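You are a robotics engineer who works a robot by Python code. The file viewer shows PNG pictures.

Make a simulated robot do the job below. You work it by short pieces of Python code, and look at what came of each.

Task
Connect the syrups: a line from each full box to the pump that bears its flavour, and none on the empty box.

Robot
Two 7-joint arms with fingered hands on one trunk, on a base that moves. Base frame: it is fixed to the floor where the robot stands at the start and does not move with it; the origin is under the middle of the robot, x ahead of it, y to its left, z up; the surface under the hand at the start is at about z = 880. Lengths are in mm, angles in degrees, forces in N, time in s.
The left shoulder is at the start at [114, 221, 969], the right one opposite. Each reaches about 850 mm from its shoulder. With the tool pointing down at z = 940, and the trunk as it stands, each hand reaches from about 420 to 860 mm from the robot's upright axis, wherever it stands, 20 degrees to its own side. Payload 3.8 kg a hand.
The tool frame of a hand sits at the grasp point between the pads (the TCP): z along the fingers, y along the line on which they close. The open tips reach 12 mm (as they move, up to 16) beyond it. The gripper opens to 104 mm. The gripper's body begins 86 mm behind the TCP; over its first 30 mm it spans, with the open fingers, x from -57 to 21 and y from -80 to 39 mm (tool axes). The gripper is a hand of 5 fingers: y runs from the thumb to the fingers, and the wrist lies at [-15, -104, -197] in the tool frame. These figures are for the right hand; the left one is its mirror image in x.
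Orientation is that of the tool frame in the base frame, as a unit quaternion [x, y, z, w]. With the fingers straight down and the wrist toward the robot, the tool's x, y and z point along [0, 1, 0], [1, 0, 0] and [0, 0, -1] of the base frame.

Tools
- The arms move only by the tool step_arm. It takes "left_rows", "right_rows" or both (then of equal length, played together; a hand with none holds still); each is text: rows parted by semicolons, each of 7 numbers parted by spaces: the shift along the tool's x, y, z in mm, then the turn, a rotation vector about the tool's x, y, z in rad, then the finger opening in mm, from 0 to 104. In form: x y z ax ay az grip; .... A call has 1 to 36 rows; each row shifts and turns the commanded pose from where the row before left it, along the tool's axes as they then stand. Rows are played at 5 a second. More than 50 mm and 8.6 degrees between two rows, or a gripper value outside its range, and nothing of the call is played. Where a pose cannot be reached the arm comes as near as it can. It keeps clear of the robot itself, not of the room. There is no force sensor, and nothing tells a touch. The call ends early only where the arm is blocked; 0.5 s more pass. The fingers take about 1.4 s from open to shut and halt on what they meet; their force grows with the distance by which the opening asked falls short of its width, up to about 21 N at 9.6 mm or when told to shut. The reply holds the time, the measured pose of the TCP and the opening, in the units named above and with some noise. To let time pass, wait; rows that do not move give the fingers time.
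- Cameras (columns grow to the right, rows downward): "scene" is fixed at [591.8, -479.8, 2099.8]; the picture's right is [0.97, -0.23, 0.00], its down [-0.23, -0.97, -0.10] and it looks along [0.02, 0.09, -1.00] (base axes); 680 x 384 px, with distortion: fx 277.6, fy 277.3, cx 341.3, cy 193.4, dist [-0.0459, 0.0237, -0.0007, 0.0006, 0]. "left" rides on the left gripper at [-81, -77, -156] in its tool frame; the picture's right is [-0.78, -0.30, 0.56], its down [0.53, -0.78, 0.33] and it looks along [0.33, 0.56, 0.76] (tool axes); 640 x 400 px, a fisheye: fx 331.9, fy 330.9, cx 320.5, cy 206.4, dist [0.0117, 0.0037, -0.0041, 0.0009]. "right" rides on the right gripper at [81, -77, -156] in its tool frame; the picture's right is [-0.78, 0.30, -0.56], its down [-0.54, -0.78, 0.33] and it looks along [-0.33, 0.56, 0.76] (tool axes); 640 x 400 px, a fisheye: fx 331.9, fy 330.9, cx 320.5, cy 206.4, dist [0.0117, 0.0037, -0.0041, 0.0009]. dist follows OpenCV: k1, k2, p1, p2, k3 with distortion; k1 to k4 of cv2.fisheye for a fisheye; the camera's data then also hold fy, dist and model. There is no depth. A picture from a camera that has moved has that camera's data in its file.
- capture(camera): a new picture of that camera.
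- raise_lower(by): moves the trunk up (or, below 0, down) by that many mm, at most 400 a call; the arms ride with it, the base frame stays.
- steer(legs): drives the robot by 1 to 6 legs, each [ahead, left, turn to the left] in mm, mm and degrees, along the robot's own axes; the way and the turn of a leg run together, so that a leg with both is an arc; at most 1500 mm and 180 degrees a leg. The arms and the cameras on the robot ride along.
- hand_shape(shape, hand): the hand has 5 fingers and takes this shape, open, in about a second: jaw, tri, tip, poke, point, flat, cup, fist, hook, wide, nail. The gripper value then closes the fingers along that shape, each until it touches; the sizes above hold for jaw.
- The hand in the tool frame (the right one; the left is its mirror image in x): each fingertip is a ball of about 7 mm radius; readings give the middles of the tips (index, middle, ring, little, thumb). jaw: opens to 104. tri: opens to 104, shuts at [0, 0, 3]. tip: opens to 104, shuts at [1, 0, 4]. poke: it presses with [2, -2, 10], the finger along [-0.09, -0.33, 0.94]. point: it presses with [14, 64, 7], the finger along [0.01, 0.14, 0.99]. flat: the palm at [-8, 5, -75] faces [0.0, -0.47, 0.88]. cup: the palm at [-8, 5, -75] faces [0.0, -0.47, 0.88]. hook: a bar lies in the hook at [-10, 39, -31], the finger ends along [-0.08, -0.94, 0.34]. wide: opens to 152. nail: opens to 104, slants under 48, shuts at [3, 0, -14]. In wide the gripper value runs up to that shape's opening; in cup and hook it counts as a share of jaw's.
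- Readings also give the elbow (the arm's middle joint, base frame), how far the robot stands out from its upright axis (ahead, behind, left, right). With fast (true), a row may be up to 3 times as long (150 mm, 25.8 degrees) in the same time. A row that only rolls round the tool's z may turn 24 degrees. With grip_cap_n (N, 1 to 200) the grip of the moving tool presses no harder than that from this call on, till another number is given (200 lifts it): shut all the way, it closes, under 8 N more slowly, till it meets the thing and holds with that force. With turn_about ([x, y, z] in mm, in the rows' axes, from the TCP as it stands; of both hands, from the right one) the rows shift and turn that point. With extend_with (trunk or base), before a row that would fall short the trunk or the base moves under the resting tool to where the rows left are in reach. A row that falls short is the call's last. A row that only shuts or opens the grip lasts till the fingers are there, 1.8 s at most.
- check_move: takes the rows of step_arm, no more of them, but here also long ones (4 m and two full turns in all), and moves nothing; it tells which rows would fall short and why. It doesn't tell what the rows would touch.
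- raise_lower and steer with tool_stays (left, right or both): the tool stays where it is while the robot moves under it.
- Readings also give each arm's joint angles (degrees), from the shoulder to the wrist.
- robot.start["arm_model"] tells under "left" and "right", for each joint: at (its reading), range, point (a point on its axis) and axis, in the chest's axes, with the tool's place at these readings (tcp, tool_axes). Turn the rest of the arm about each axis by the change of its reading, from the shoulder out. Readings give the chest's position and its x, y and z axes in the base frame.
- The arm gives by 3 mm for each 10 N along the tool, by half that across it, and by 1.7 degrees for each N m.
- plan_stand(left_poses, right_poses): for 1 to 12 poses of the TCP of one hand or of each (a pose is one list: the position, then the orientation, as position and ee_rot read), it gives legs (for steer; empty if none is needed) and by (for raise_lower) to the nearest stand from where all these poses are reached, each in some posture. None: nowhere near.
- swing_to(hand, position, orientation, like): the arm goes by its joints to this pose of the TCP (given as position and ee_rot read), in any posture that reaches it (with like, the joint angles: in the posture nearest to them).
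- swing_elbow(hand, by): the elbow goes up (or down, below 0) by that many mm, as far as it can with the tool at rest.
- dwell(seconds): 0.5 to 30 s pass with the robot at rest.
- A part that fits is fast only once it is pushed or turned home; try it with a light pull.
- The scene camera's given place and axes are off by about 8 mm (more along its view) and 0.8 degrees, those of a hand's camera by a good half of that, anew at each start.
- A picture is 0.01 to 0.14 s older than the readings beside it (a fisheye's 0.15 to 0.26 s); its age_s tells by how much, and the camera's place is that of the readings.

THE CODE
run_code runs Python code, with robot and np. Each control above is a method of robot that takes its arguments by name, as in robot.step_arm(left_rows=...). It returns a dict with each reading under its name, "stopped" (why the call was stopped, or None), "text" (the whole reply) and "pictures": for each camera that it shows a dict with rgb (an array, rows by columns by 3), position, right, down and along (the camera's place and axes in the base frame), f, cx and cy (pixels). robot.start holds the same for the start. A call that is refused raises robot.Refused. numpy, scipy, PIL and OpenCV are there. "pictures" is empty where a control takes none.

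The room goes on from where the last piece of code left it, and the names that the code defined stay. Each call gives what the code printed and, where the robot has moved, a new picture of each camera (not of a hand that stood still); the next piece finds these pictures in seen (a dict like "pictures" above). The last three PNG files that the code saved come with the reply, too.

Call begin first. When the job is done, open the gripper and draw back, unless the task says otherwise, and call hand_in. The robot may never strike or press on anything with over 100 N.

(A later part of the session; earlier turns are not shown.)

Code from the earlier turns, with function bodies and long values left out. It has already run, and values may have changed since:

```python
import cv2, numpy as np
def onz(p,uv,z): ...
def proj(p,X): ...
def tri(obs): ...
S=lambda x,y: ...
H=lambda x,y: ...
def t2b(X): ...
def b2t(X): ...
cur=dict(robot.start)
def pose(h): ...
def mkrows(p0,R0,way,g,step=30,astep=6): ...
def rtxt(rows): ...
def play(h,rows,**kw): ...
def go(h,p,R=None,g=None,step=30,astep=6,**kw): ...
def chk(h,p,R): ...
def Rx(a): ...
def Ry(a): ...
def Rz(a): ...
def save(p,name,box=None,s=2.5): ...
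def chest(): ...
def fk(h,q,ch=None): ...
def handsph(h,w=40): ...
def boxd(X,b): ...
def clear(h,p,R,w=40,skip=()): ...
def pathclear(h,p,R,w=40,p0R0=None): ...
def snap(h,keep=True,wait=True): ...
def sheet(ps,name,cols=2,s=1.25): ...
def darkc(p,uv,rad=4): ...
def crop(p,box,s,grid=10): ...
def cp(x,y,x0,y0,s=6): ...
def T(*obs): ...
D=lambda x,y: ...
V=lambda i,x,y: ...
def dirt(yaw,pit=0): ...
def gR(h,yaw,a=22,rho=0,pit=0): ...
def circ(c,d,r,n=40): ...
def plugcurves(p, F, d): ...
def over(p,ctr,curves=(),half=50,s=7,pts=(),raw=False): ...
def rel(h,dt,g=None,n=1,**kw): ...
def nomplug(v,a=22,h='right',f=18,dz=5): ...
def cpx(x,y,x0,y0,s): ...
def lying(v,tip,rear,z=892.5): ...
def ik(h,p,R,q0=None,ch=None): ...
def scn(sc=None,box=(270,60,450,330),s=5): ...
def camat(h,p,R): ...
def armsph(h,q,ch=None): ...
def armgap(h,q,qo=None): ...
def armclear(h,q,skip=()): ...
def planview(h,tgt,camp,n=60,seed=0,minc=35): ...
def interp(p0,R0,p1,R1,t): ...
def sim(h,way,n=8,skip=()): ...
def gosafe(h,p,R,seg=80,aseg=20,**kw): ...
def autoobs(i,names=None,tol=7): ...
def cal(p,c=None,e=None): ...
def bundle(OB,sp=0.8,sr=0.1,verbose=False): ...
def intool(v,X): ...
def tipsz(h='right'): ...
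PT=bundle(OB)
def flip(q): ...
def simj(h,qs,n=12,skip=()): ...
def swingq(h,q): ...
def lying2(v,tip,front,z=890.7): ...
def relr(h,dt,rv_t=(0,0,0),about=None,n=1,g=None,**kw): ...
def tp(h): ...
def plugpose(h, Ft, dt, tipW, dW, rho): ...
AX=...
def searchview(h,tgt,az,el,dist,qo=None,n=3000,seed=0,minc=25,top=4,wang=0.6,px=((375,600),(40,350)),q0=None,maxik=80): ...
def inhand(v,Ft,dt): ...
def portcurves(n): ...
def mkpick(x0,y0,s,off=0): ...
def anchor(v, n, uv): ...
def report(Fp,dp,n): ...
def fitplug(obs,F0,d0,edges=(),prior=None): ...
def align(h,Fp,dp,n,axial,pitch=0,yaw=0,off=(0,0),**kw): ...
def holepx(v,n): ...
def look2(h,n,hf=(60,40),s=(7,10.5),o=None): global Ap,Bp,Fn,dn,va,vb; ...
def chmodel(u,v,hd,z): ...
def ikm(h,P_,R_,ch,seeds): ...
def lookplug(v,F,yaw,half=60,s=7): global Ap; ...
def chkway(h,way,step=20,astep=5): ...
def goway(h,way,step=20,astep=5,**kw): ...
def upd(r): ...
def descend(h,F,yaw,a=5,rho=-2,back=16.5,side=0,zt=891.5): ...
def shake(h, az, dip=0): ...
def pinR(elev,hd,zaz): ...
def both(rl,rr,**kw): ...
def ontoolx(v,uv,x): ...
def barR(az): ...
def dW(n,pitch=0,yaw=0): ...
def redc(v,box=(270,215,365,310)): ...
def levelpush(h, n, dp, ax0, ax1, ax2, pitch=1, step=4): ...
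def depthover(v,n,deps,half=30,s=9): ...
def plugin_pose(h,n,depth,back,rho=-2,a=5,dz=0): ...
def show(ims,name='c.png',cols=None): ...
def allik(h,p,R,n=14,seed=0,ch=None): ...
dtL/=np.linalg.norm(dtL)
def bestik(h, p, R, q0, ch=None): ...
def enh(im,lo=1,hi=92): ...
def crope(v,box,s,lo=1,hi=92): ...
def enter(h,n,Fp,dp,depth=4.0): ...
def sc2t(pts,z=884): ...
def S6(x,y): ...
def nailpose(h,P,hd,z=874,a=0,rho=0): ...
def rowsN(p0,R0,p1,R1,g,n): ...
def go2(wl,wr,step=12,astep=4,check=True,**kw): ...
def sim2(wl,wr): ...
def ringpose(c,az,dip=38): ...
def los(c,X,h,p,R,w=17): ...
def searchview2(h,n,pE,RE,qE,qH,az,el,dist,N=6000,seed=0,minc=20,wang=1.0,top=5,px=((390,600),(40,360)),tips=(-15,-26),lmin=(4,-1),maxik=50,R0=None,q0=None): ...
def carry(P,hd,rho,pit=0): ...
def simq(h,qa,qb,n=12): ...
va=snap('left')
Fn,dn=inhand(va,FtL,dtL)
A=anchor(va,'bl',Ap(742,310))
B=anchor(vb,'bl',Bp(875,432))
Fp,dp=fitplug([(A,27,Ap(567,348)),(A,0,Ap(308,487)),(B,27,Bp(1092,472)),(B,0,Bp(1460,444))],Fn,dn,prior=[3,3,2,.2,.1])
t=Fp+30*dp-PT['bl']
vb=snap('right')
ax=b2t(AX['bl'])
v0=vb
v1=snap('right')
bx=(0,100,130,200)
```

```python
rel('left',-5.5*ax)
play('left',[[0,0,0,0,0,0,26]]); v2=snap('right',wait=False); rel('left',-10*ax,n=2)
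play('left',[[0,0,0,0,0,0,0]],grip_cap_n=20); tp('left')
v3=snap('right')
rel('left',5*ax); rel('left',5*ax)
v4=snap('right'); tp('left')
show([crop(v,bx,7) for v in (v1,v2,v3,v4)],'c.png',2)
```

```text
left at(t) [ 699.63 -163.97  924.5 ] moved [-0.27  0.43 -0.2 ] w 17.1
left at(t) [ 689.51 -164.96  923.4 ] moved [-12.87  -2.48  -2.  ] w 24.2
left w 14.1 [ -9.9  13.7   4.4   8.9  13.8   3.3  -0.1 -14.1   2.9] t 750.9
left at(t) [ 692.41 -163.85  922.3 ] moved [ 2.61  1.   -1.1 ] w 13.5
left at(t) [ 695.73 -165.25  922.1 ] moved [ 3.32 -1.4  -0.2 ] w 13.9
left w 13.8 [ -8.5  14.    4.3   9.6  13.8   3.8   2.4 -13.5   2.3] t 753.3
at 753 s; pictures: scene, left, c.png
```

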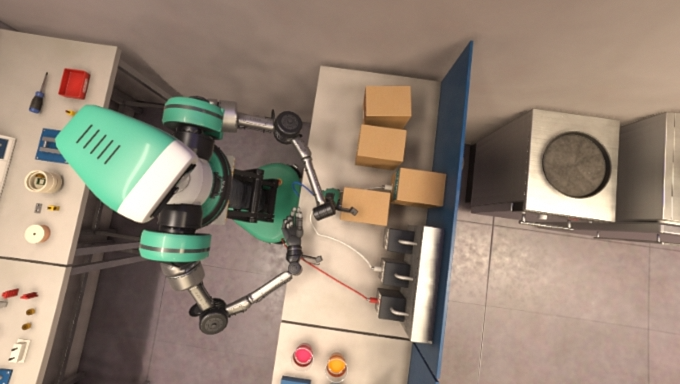

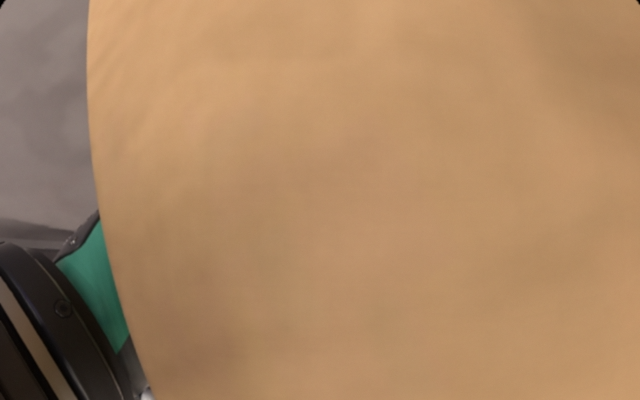

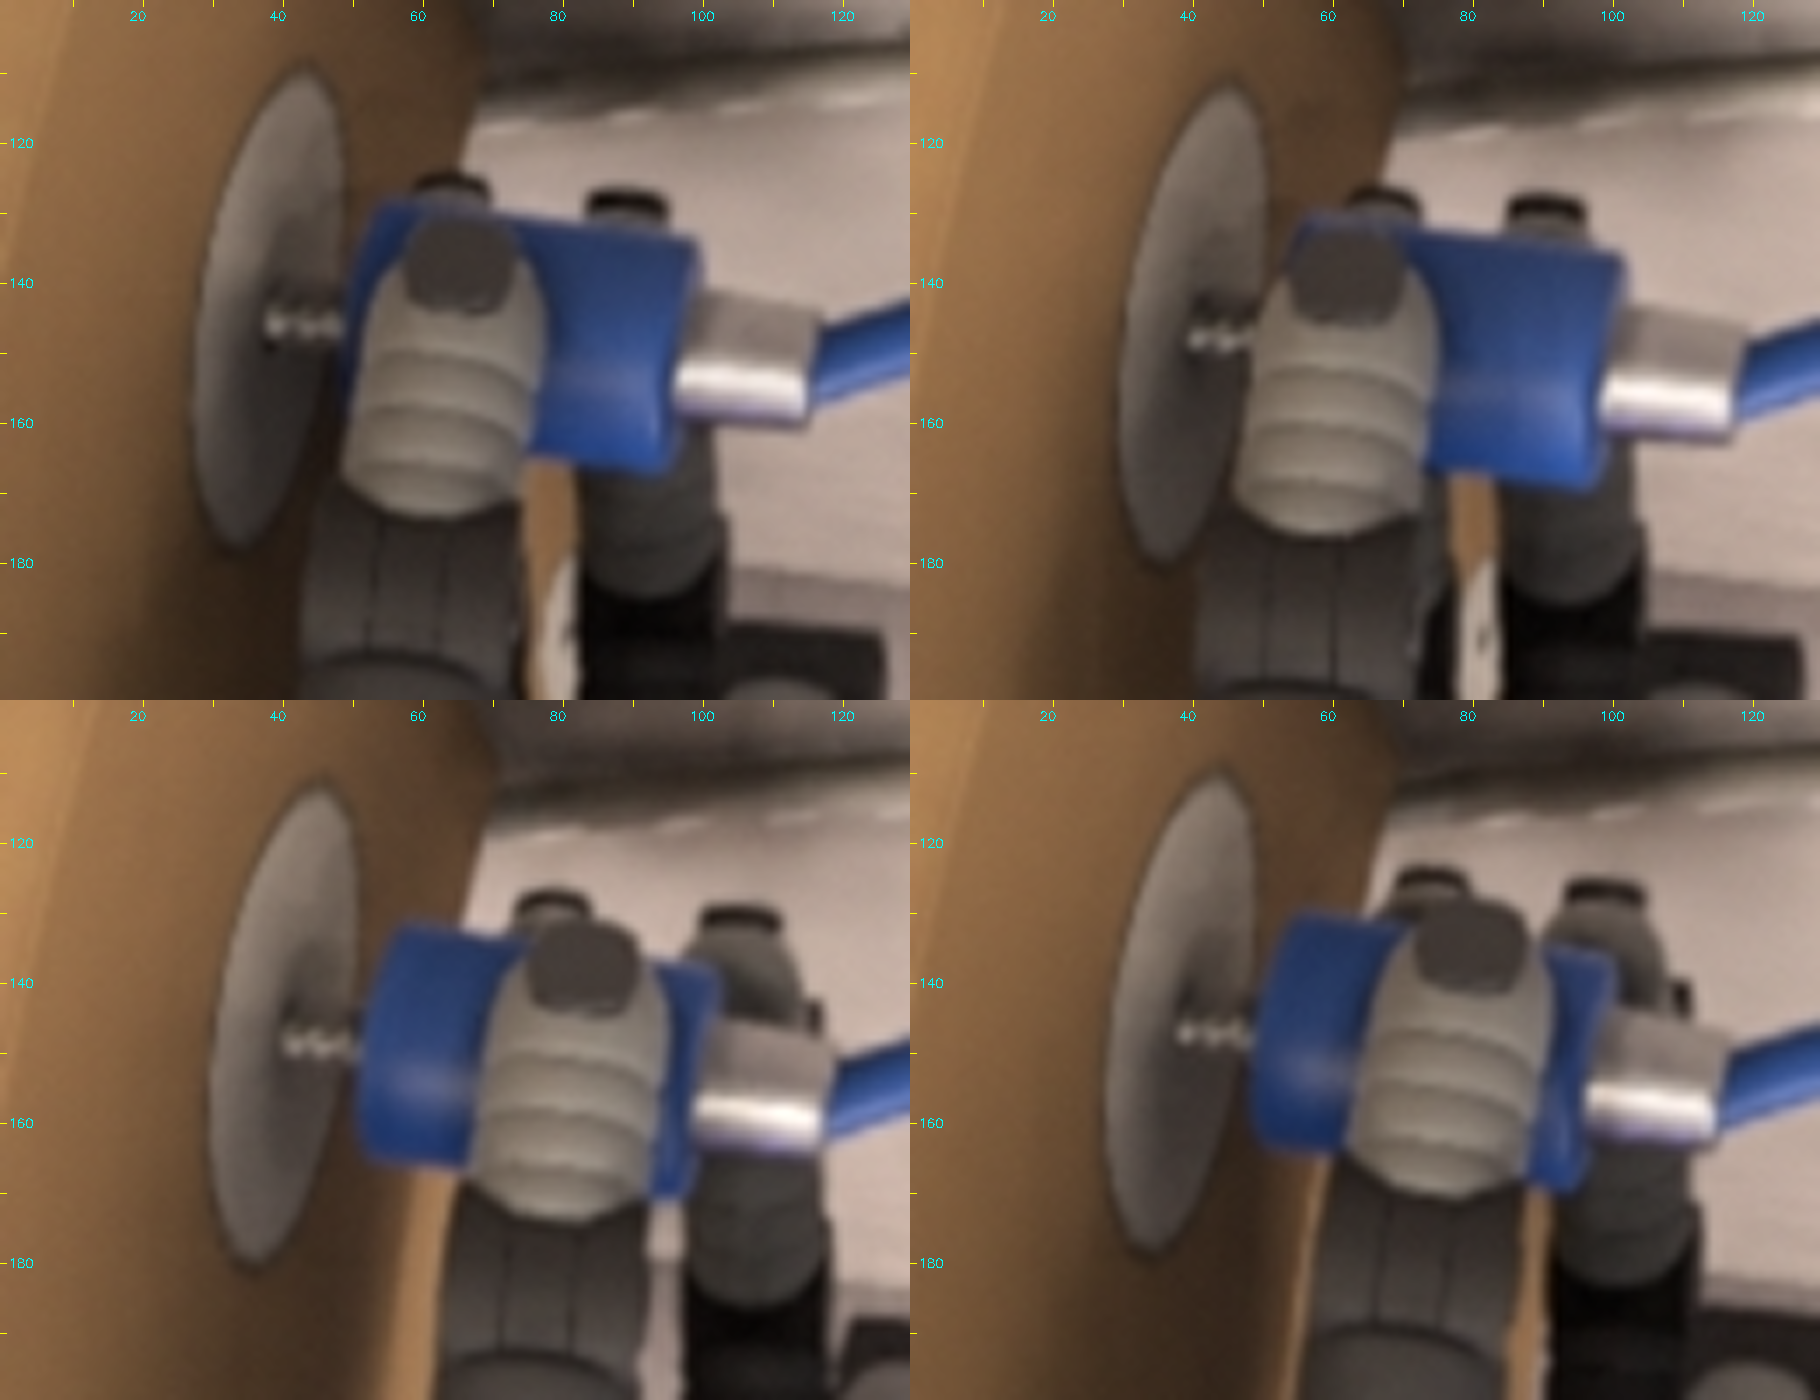

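```python
rel('left',np.array([0,2.0,1.2]))
v5=snap('right')
rel('left',3*ax)
v6=snap('right'); tp('left')
show([crop(v,bx,7) for v in (v5,v6)],'c.png',2)
p,R=pose('left'); d=b2t(R@dtL); print('hand heading',np.degrees(np.arctan2(d[1],d[0])),np.degrees(np.arcsin(d[2])))
```

```text
left at(t) [ 695.69 -165.16  922.3 ] moved [-0.11  0.28  0.2 ] w 13.3
left at(t) [ 696.94 -163.93  922.  ] moved [ 1.24  1.23 -0.3 ] w 13.2
left w 13.2 [ -7.1  13.4   3.5  10.2  13.7   3.    2.1 -12.8   2.5] t 755.4
hand heading 0.3992156083725321 -0.2044480313670062
at 756 s; pictures: scene, c.png
```

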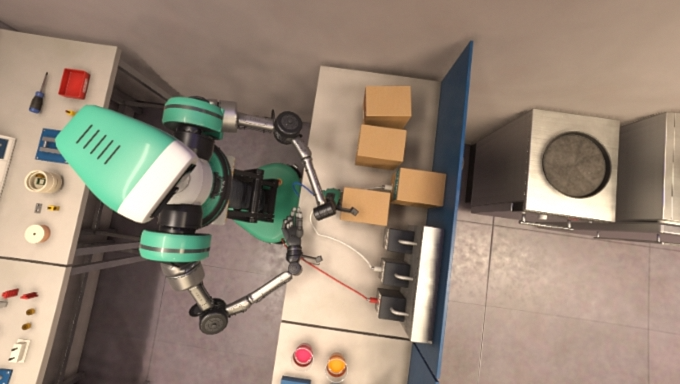

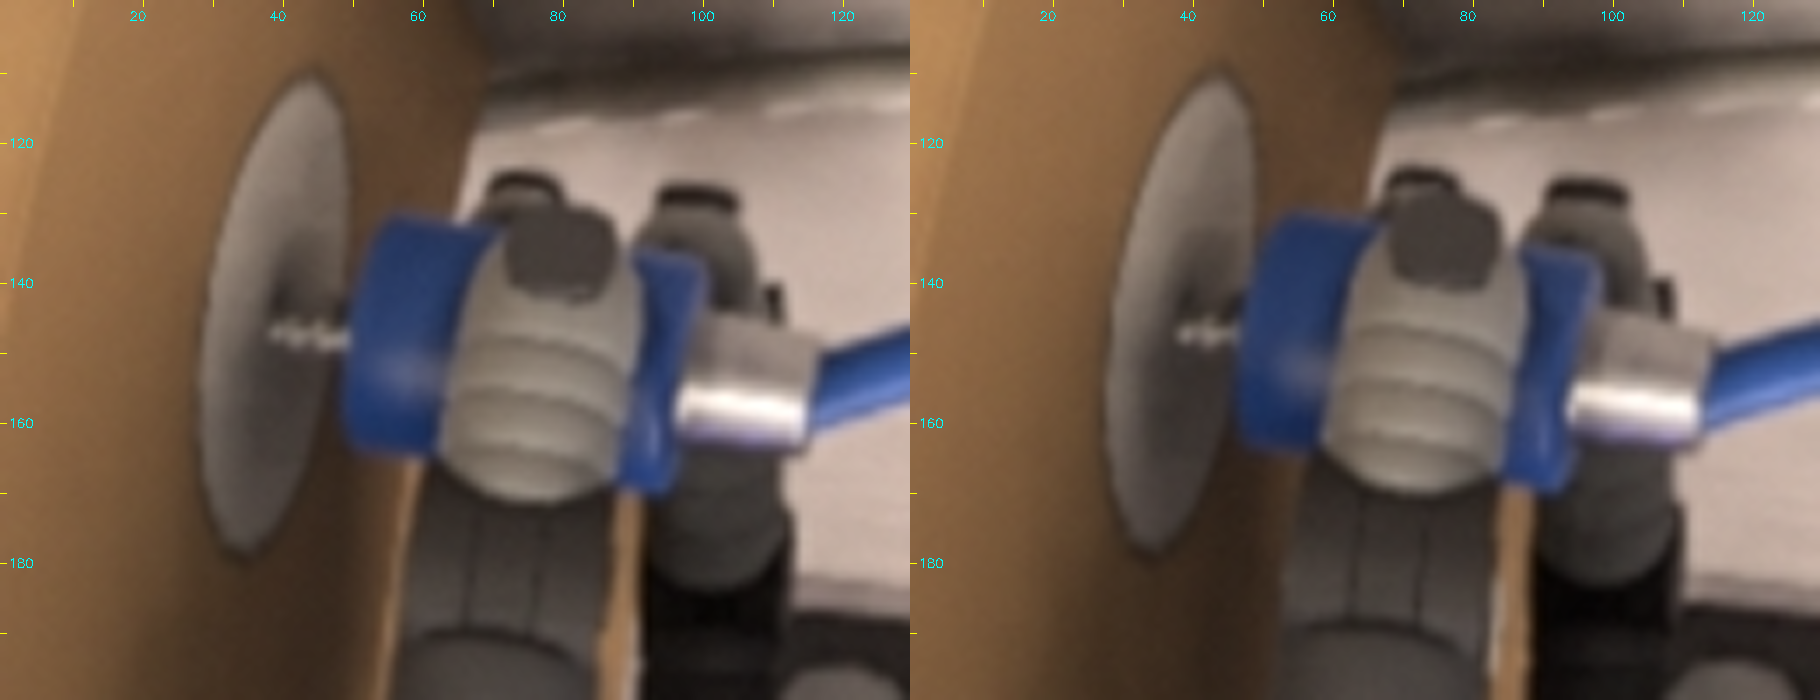

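```python
rel('left',3*ax); v7=snap('right')
rel('left',3*ax); v8=snap('right'); tp('left')
show([crop(v,bx,7) for v in (v7,v8)],'c.png',2)
```

```text
left at(t) [ 700.28 -165.11  922.5 ] moved [ 2.9  -1.14  0.4 ] w 13.1
left at(t) [ 704.54 -164.76  921.6 ] moved [ 4.04  0.37 -0.9 ] w 13.1
left w 13.1 [ -7.9  14.8   4.2   9.6  13.6   3.1   1.1 -13.4   3.4] t 758.0
at 758 s; pictures: scene, left, c.png
```

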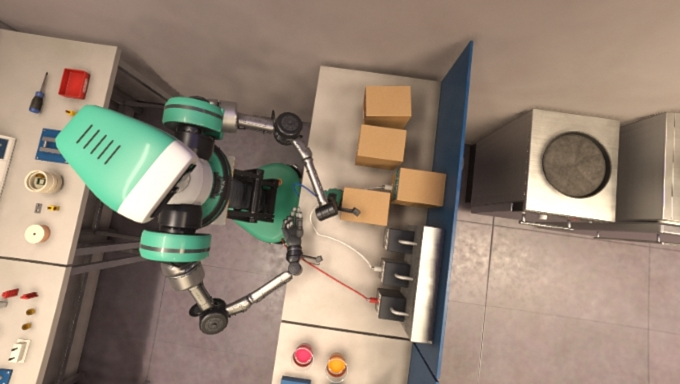

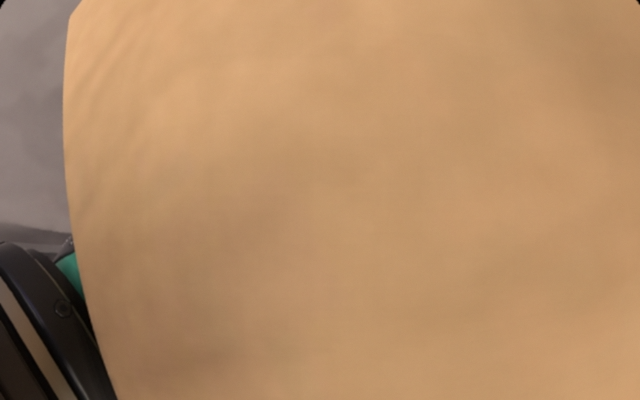

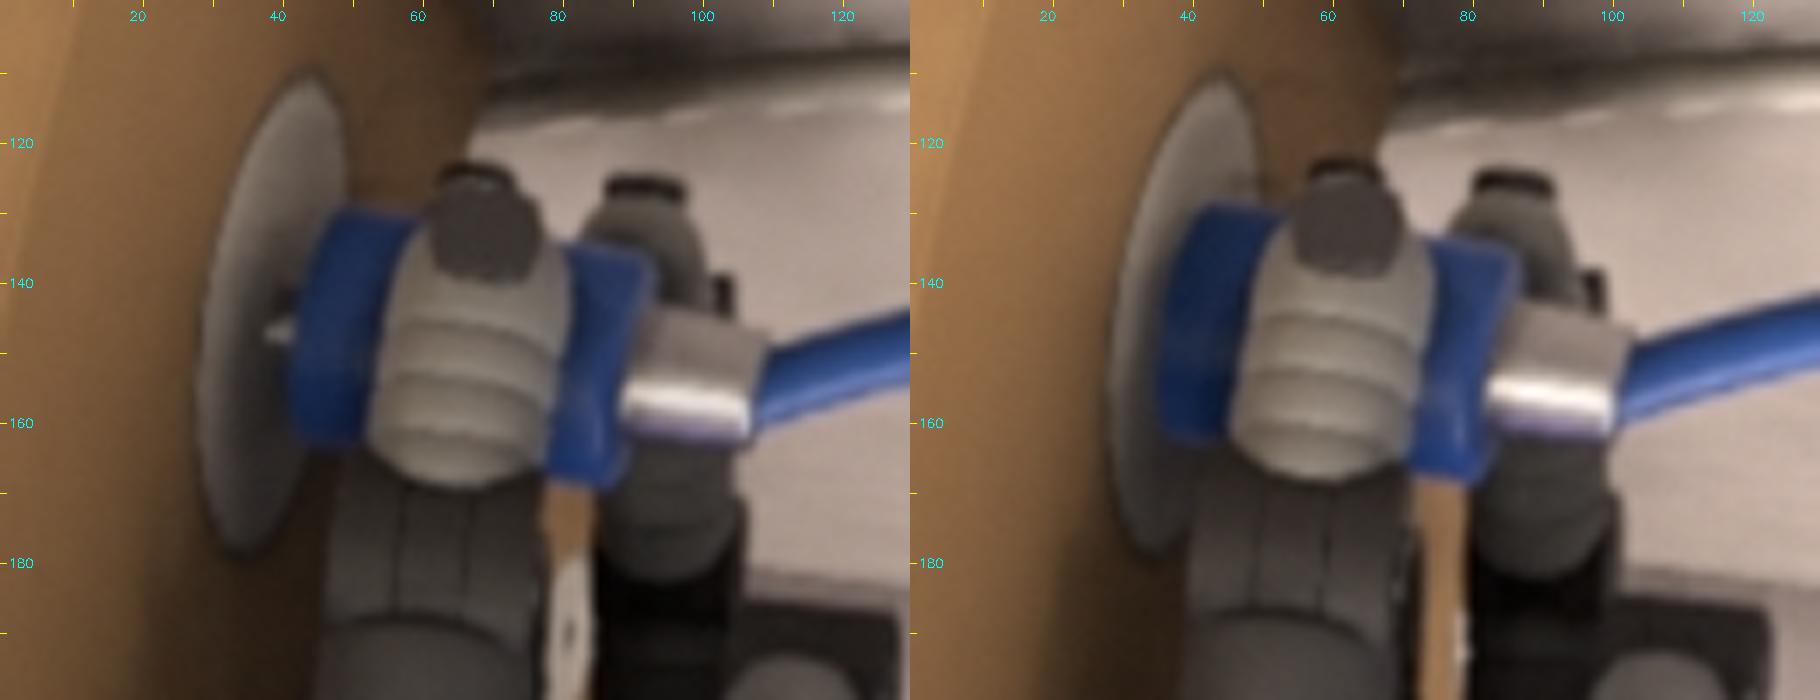

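```python
rel('left',2.5*ax); v9=snap('right'); tp('left')
for v in (v8,v9): v['e']=B['e']
show([crop(v,bx,7) for v in (v8,v9)]+depthover(v9,'bl',(30,),half=50,s=7),'c.png',2)
```

```text
left at(t) [ 705.67 -164.64  923.  ] moved [1.01 0.17 1.4 ] w 13.1
left w 13.2 [ -7.9  14.8   4.2   9.6  13.6   3.1   1.1 -13.4   3.4] t 758.9
crop origin 26 98 scale 7
at 759 s; pictures: scene, c.png
```

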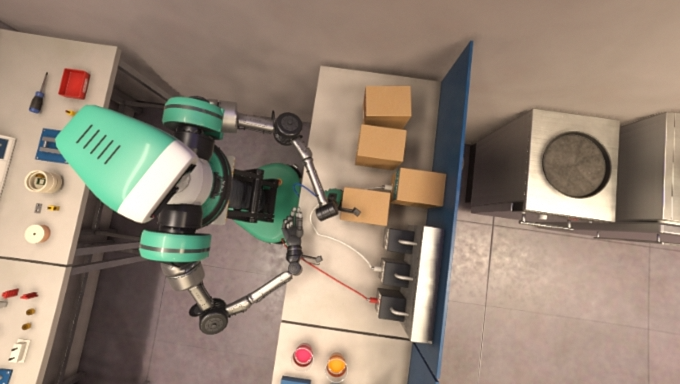

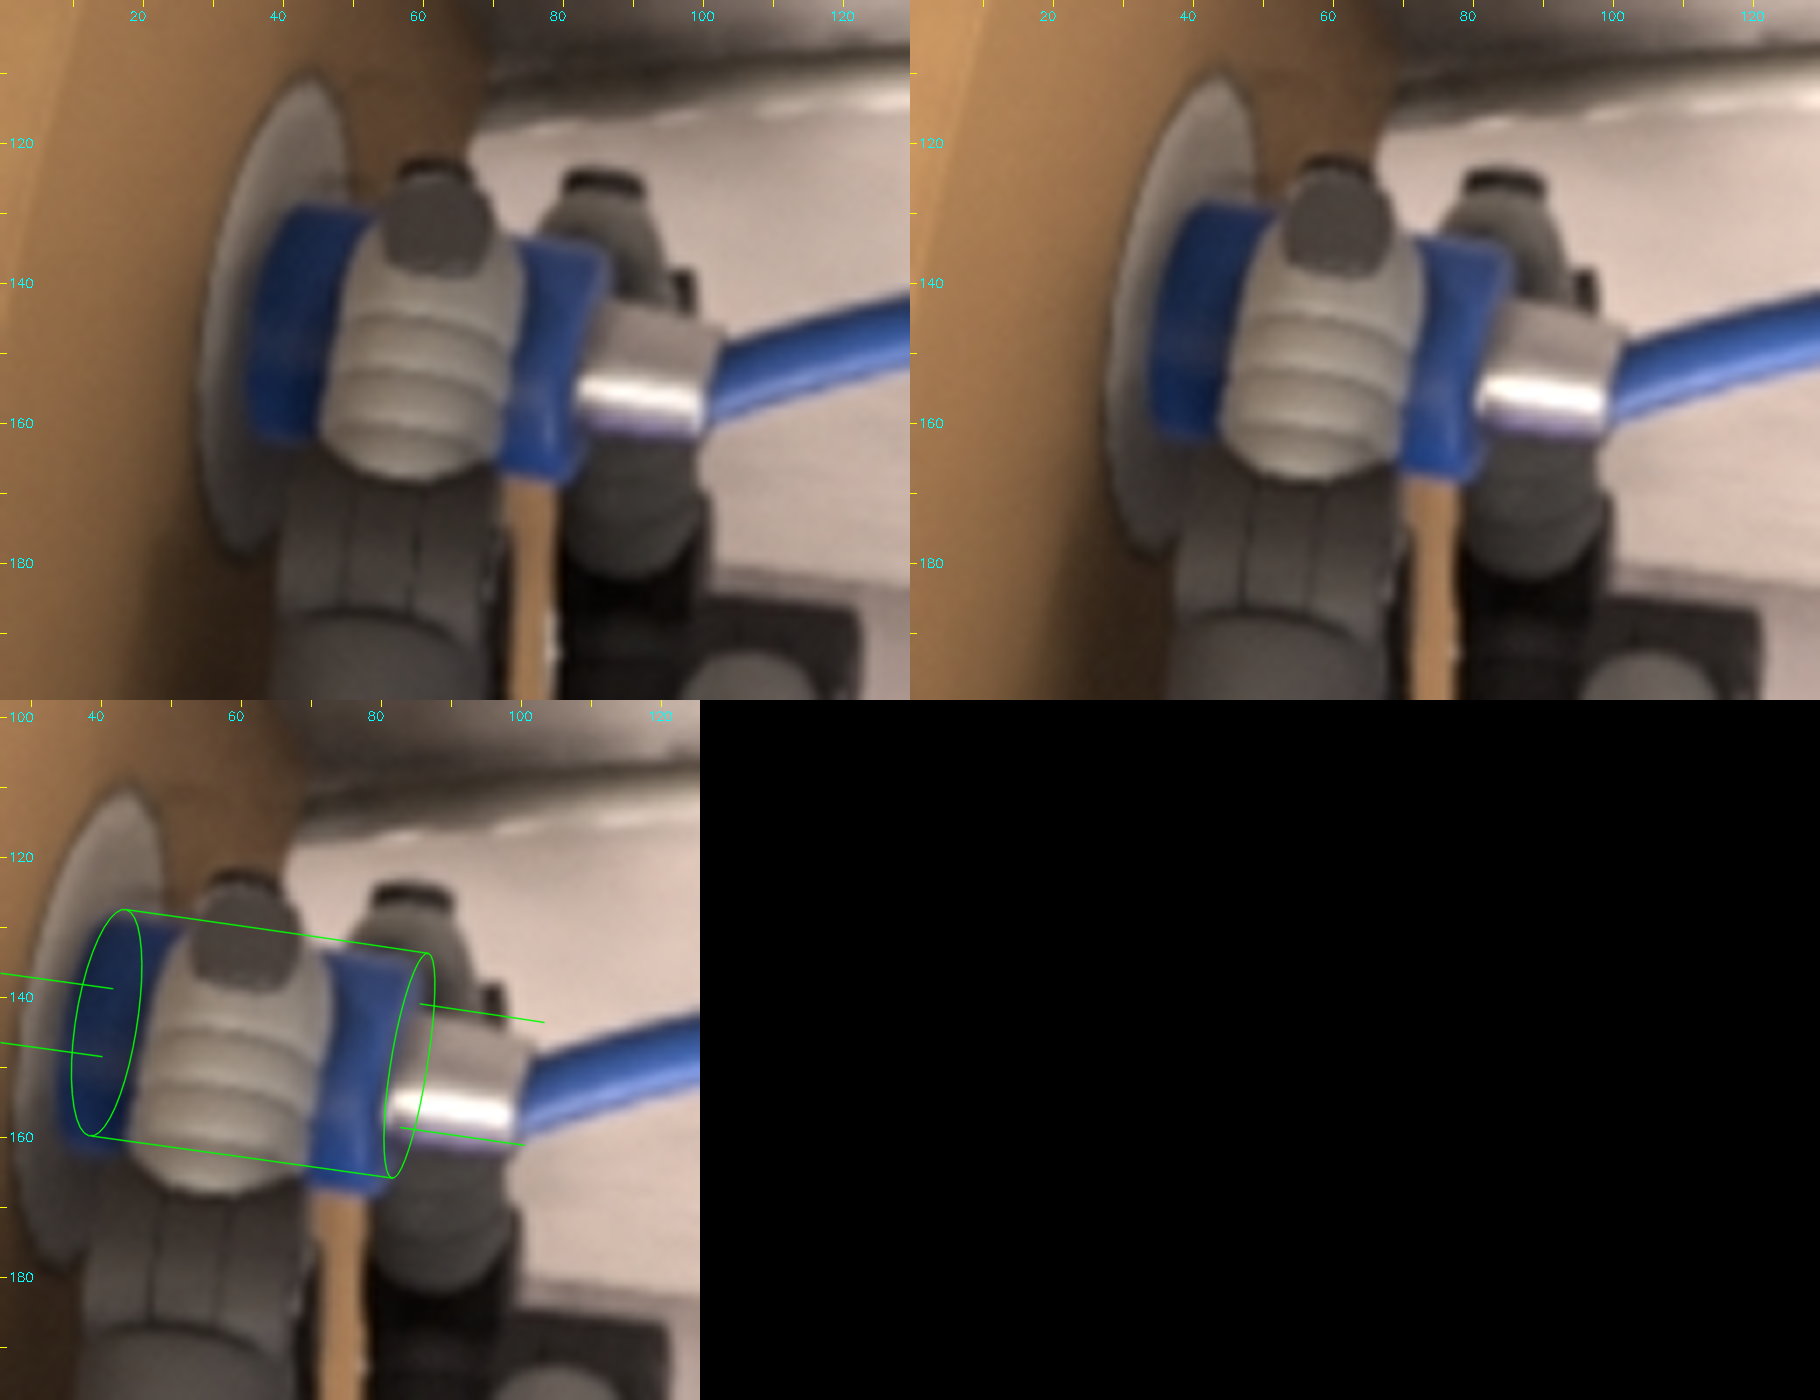

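```python
rel('left',1.5*ax); va1=snap('right')
rel('left',-13*ax,n=3); va2=snap('right')
rel('left',7*ax,n=2); va3=snap('right')
rel('left',-2.5*ax); play('left',[[0,0,0,0,0,0,34]]); va4=snap('right')
show([crop(v,bx,7) for v in (va1,va2,va3,va4)],'c.png',2); tp('left')
```

```text
left at(t) [ 710.82 -163.53  922.  ] moved [ 5.11  1.21 -1.  ] w 12.1
left at(t) [ 704.97 -164.49  920.7 ] moved [-5.72 -1.02 -1.4 ] w 12.3
left at(t) [ 707.17 -164.07  922.3 ] moved [ 2.44 -0.78  0.  ] w 12.4
left at(t) [ 707.24 -164.26  922.2 ] moved [-0.28 -0.11  0.  ] w 12.5
left w 34.1 [ -7.7  23.5   4.4   9.   24.    3.7  -0.3 -25.3   3.9] t 765.5
at 766 s; pictures: scene, left, c.png
```

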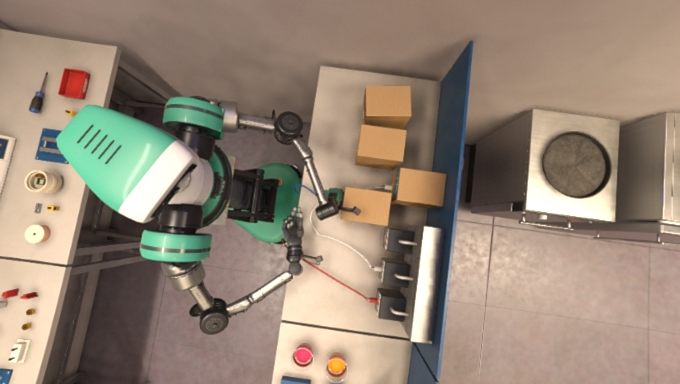

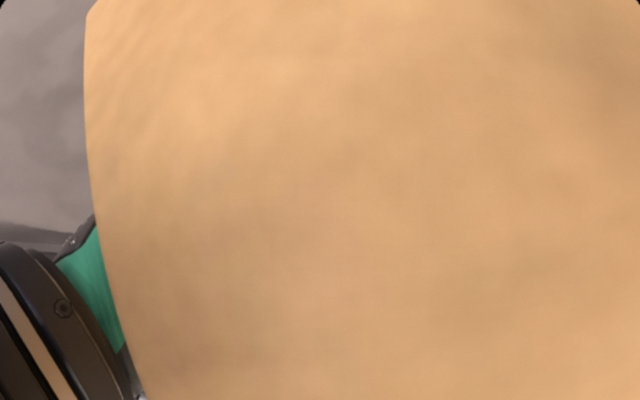

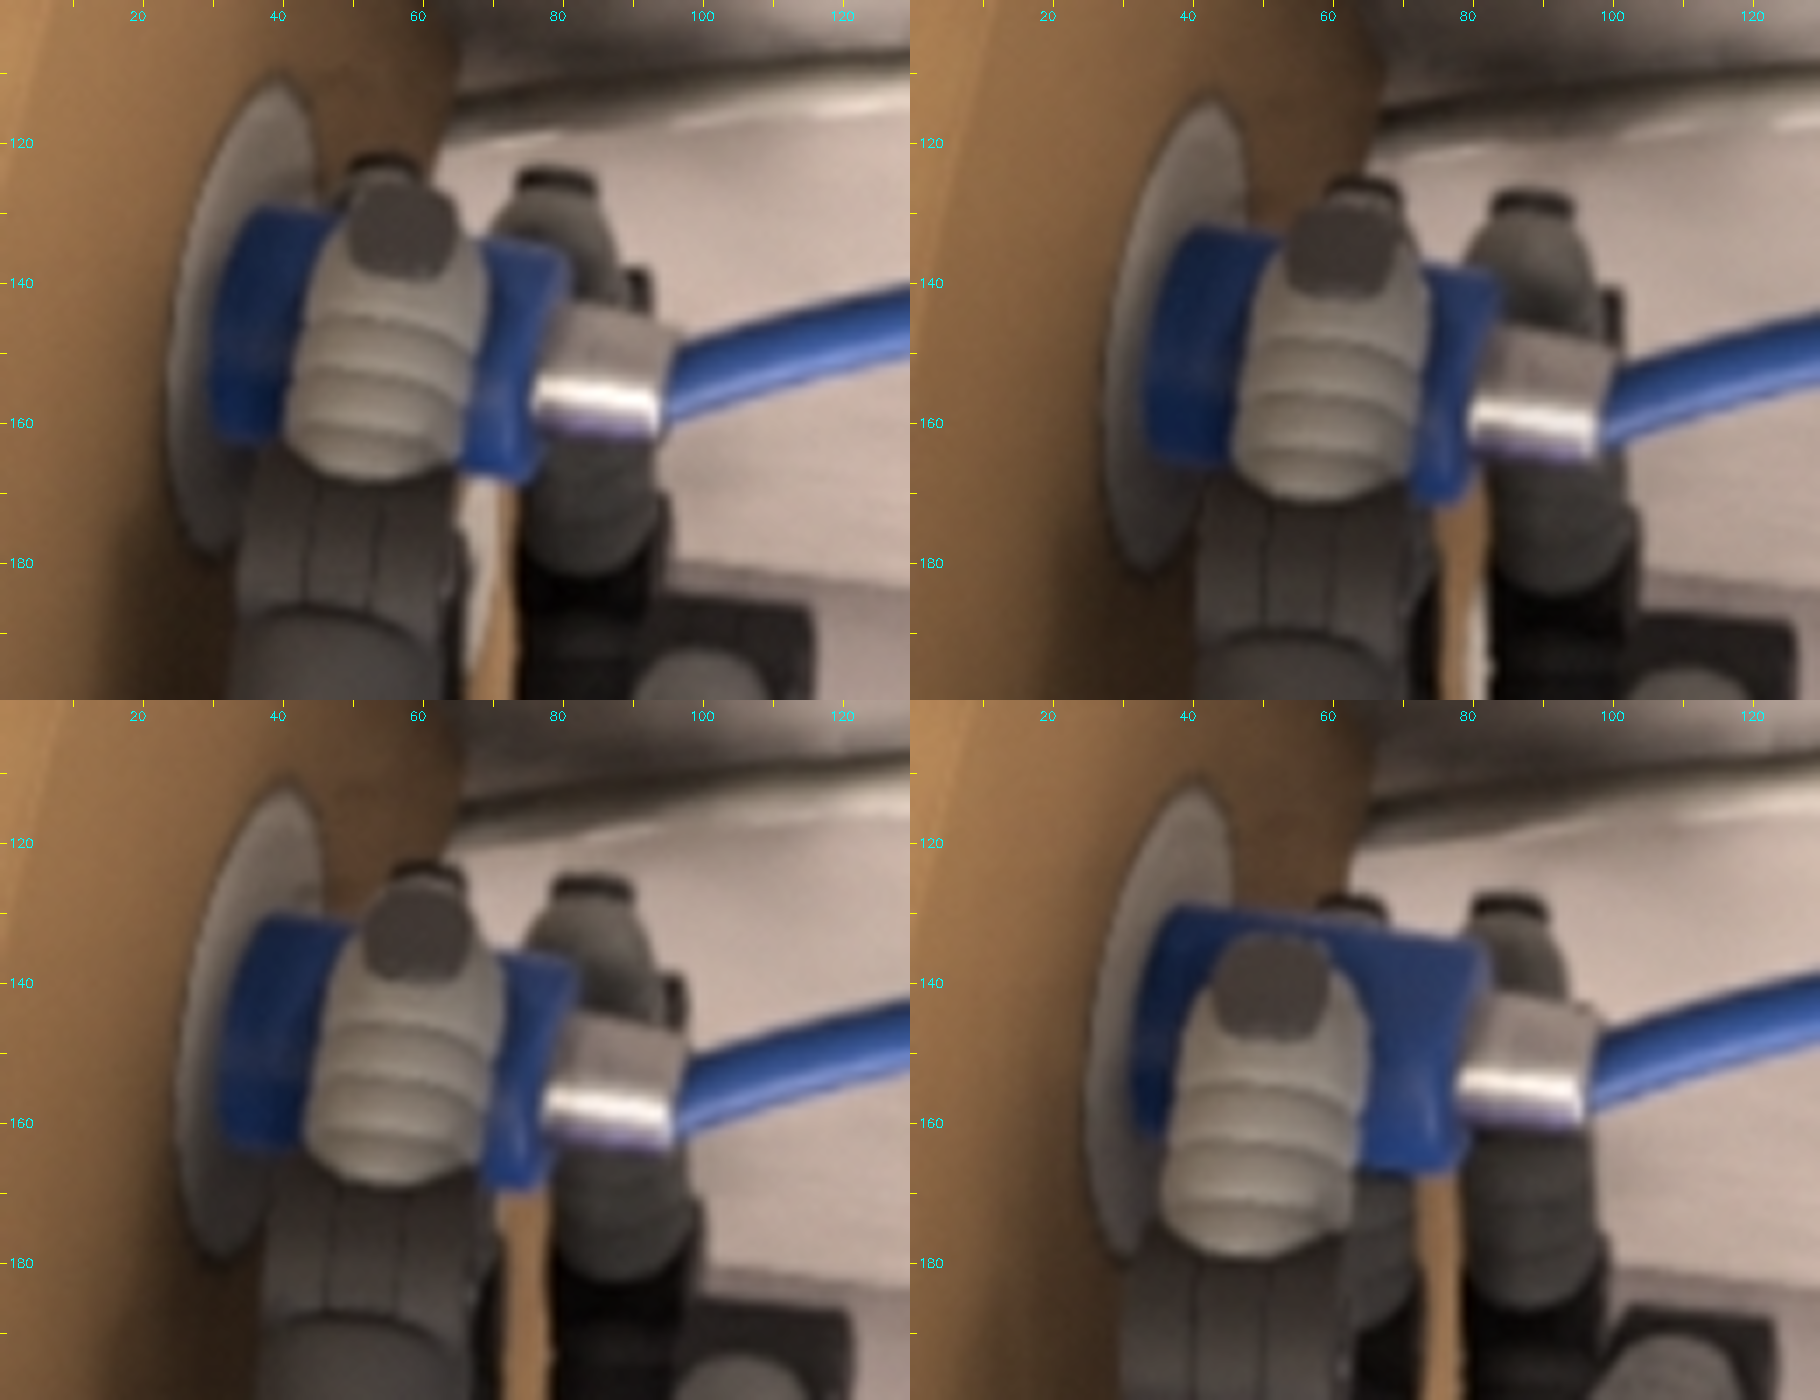

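```python
p,R=pose('left')
way=[(p-12*AX['bl']+R@np.array([0,0,-14.]),R),(p-45*AX['bl']+t2b([0,12,45]),R),(t2b([640,-90,1030]),gR('left',320,10,10))]
sim('left',way)
goway('left',way,14,4)
vb=snap('right'); va=snap('left',wait=False)
show([crop(vb,(0,60,320,260),4)],'c.png'); sc=scn(box=(250,120,400,270),s=6)
```

```text
to [ 694.46 -157.5   938.85] ikerr 0.0 gap 93 (np.float64(-2.2), 'lemon') elbow vmax 86 q [  72.   11.  -75.   80.   55. -111.  154.]
to [ 662.69 -149.27  970.6 ] ikerr 0.0 gap 84 (np.float64(14.0), 'lemon') elbow vmax 112 q [  77.   16.  -79.   91.   64. -113.  161.]
to [ 640.  -90. 1030.] ikerr 0.0 gap 84 (np.float64(42.9), 'lemon') elbow vmax 204 q [  85.   35.  -82.  117.   59. -106.  129.]
left at [ 637.87  -90.41 1030.5 ] err [-2.13 -0.41  0.5 ] ang 0.31 elbow [ 472.82  205.6  1228.1 ] q [91.3, 35.6, -87.8, 117.2, 62.2, -102.8, 131.5]
at 771 s; pictures: scene, left, c.png, s.png
```

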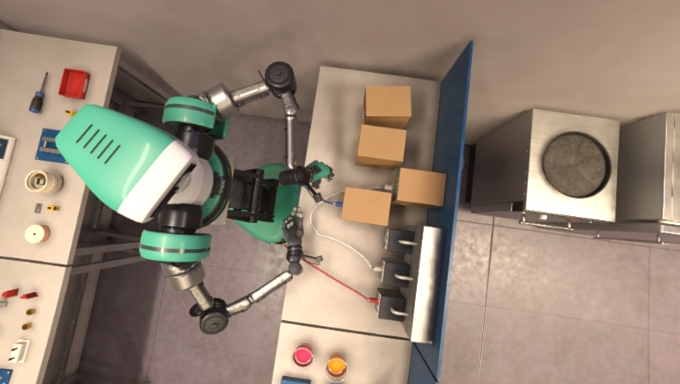

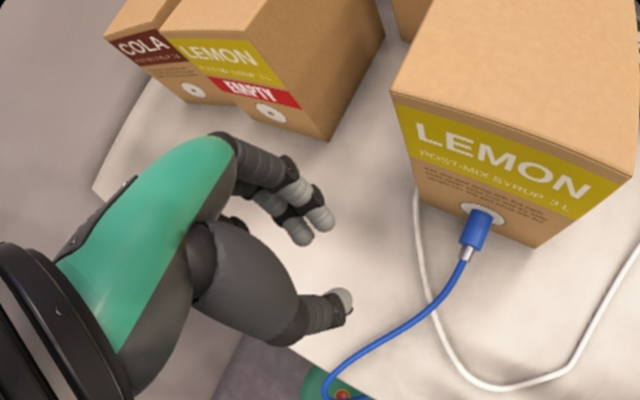

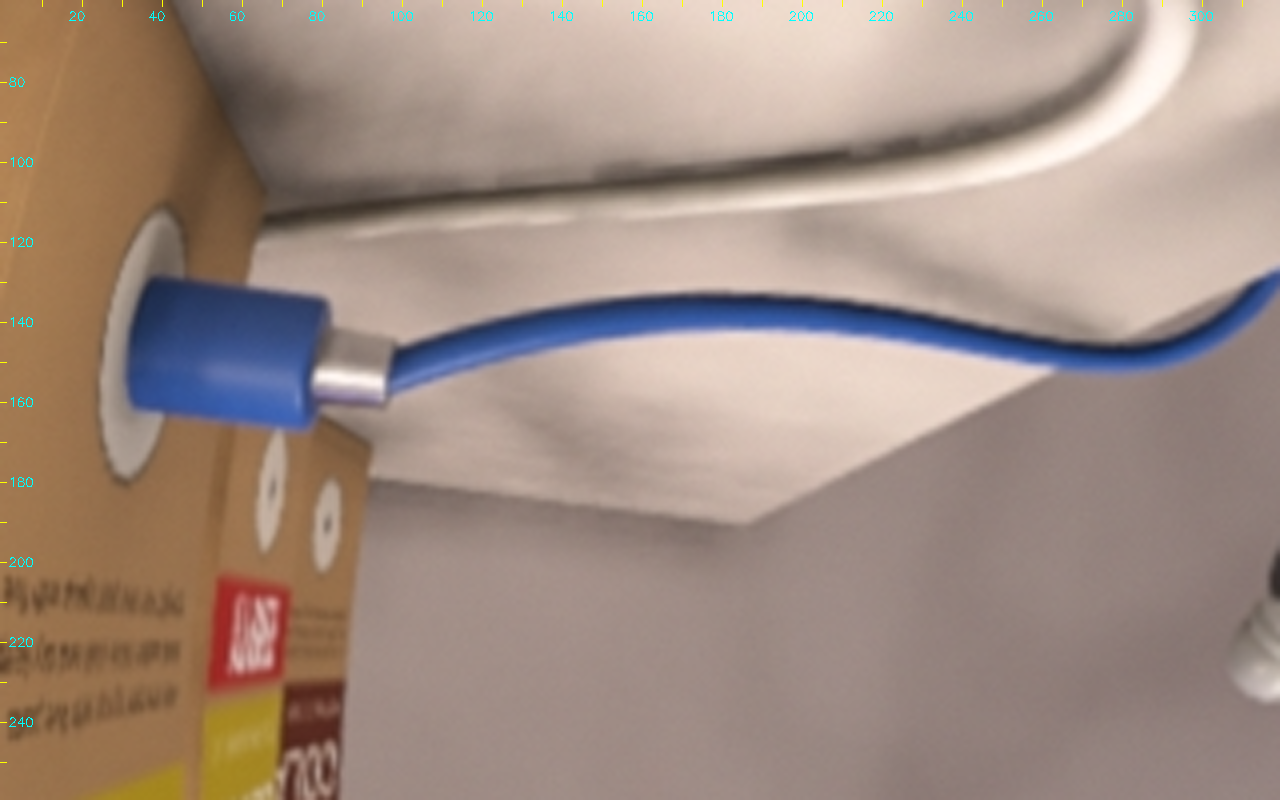

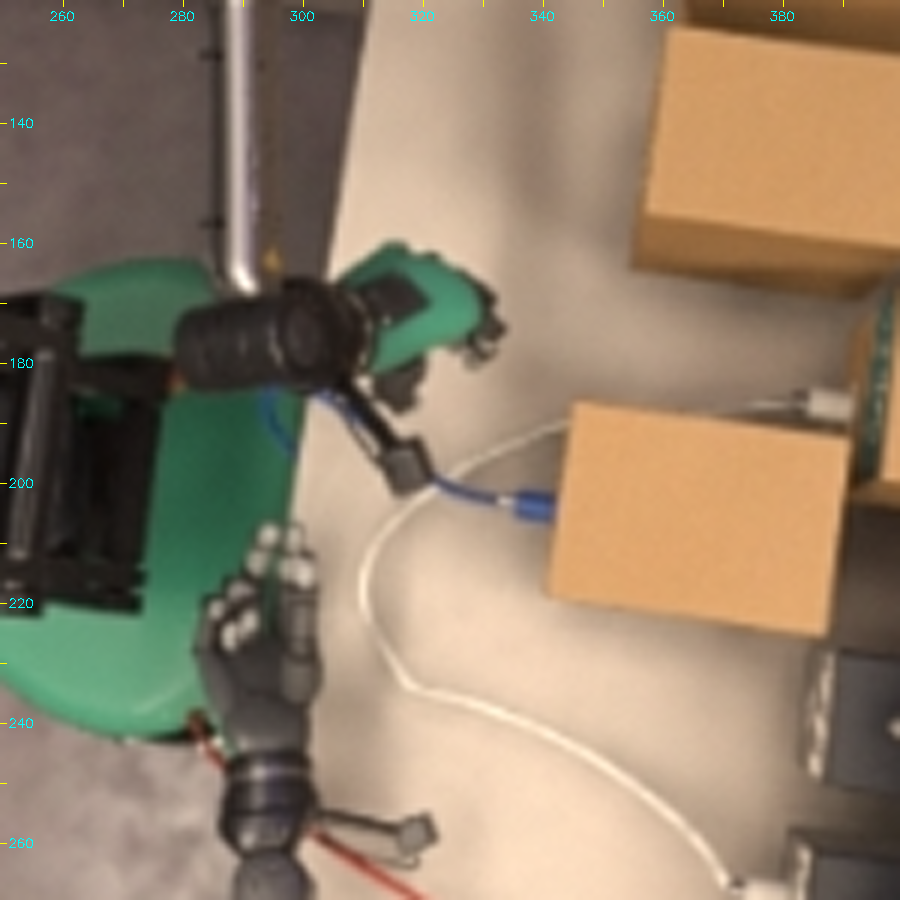

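```python
pr_,Rr_=pose('right')
for d in ((-130,-120,0),(-170,-150,0),(-190,-100,-20)):
    print(d); sim('right',[(pr_+t2b(d),Rr_)]); print(chkway('right',[(pr_+t2b(d),Rr_)]))
for hd in (160,190,220):
    print(hd); w=[(t2b([560,-60,1020]),gR('left',270,5,0)),(t2b([510,-70,980]),gR('left',hd,5,0))]; sim('left',w); print(chkway('left',w))
P=b2t(onz(cal(va),[(465,258),(452,282),(428,311),(395,333),(360,353),(335,374),(324,393)],895)); print(P)
```

```text
(-130, -120, 0)
to [ 422.67 -334.49  979.5 ] ikerr 0.0 gap 129 (np.float64(26.1), 'table') elbow vmax -637 q [  9.  96. -53. 122. 162. -61.  76.]
True
(-170, -150, 0)
to [ 382.67 -364.49  979.5 ] ikerr 0.0 gap 134 (np.float64(27.3), 'table') elbow vmax -640 q [ 25. 103. -76. 123. 162. -65.  69.]
True
(-190, -100, -20)
to [ 362.67 -314.49  959.5 ] ikerr 0.0 gap 132 (np.float64(25.8), 'table') elbow vmax -638 q [  4.  98. -59. 128. 162. -54.  66.]
True
160
to [ 560.  -60. 1020.] ikerr 8.0 gap 109 (np.float64(61.0), 'lemon') elbow vmax 284 q [ 111.   56. -111.  142.   55.  -73.   94.]
to [510. -70. 980.] ikerr 9.4 gap 84 (np.float64(88.2), 'table') elbow vmax 304 q [ 111.   54. -121.  120.  129.  -53.  -64.]
True
190
to [ 560.  -60. 1020.] ikerr 8.0 gap 109 (np.float64(61.0), 'lemon') elbow vmax 284 q [ 111.   56. -111.  142.   55.  -73.   94.]
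to [510. -70. 980.] ikerr 10.6 gap 86 (np.float64(86.5), 'table') elbow vmax 304 q [ 122.   61. -133.  132.  112.  -35.  -28.]
CHECK: 27 rows left hand would fall short: row 13 (row 13: joint 4 at its end (1 is at the shoulder); short by 6.0 mm and 5.0 degrees; another posture of the arm reaches the last pose; with extend_with the robot looks for a place from which the rows are in reach)
False
220
to [ 560.  -60. 1020.] ikerr 8.0 gap 109 (np.float64(61.0), 'lemon') elbow vmax 284 q [ 111.   56. -111.  142.   55.  -73.   94.]
to [510. -70. 980.] ikerr 14.5 gap 88 (np.float64(85.3), 'table') elbow vmax 302 q [ 133.   60. -145.  142.   69.  -29.   37.]
CHECK: 21 rows left hand would fall short: row 12, 14 (row 12: joint 4 at its end (1 is at the shoulder); short by 5.0 mm and 3.0 degrees; another posture of the arm reaches the last pose; with extend_with the robot looks for a place from which the rows are in reach)
False
[[ 690.34 -161.38  895.  ]
 [ 665.77 -159.13  895.  ]
 [ 633.24 -150.37  895.  ]
 [ 602.25 -132.21  895.  ]
 [ 570.21 -111.85  895.  ]
 [ 539.65 -100.31  895.  ]
 [ 516.49  -99.97  895.  ]]
at 771 s; pictures: scene
```

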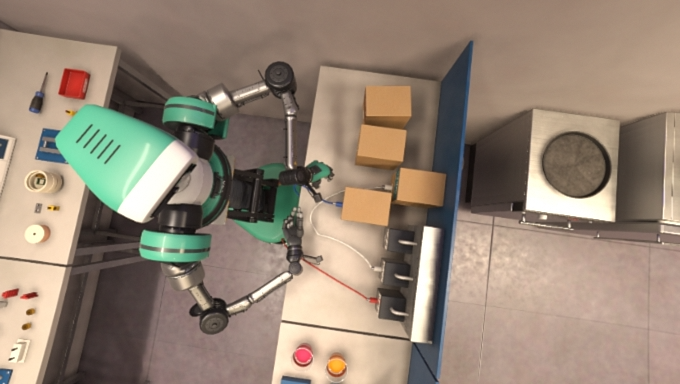

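```python
goway('right',[(pr_+t2b((-170,-150,0)),Rr_)],20,5)
vb=snap('right'); print(b2t(vb['position']))
show([crop(vb,(0,0,400,260),4)],'c.png'); sc=scn(box=(250,150,370,270),s=7)
```

```text
right at [ 382.3  -365.58  978.8 ] err [-0.37 -1.09 -0.7 ] ang 0.16 elbow [ 234.17 -676.73 1277.9 ] q [16.6, 103.2, -68.0, 123.2, 164.1, -64.6, 67.0]
[ 482.35 -527.15  960.4 ]
at 774 s; pictures: scene, right, c.png, s.png
```

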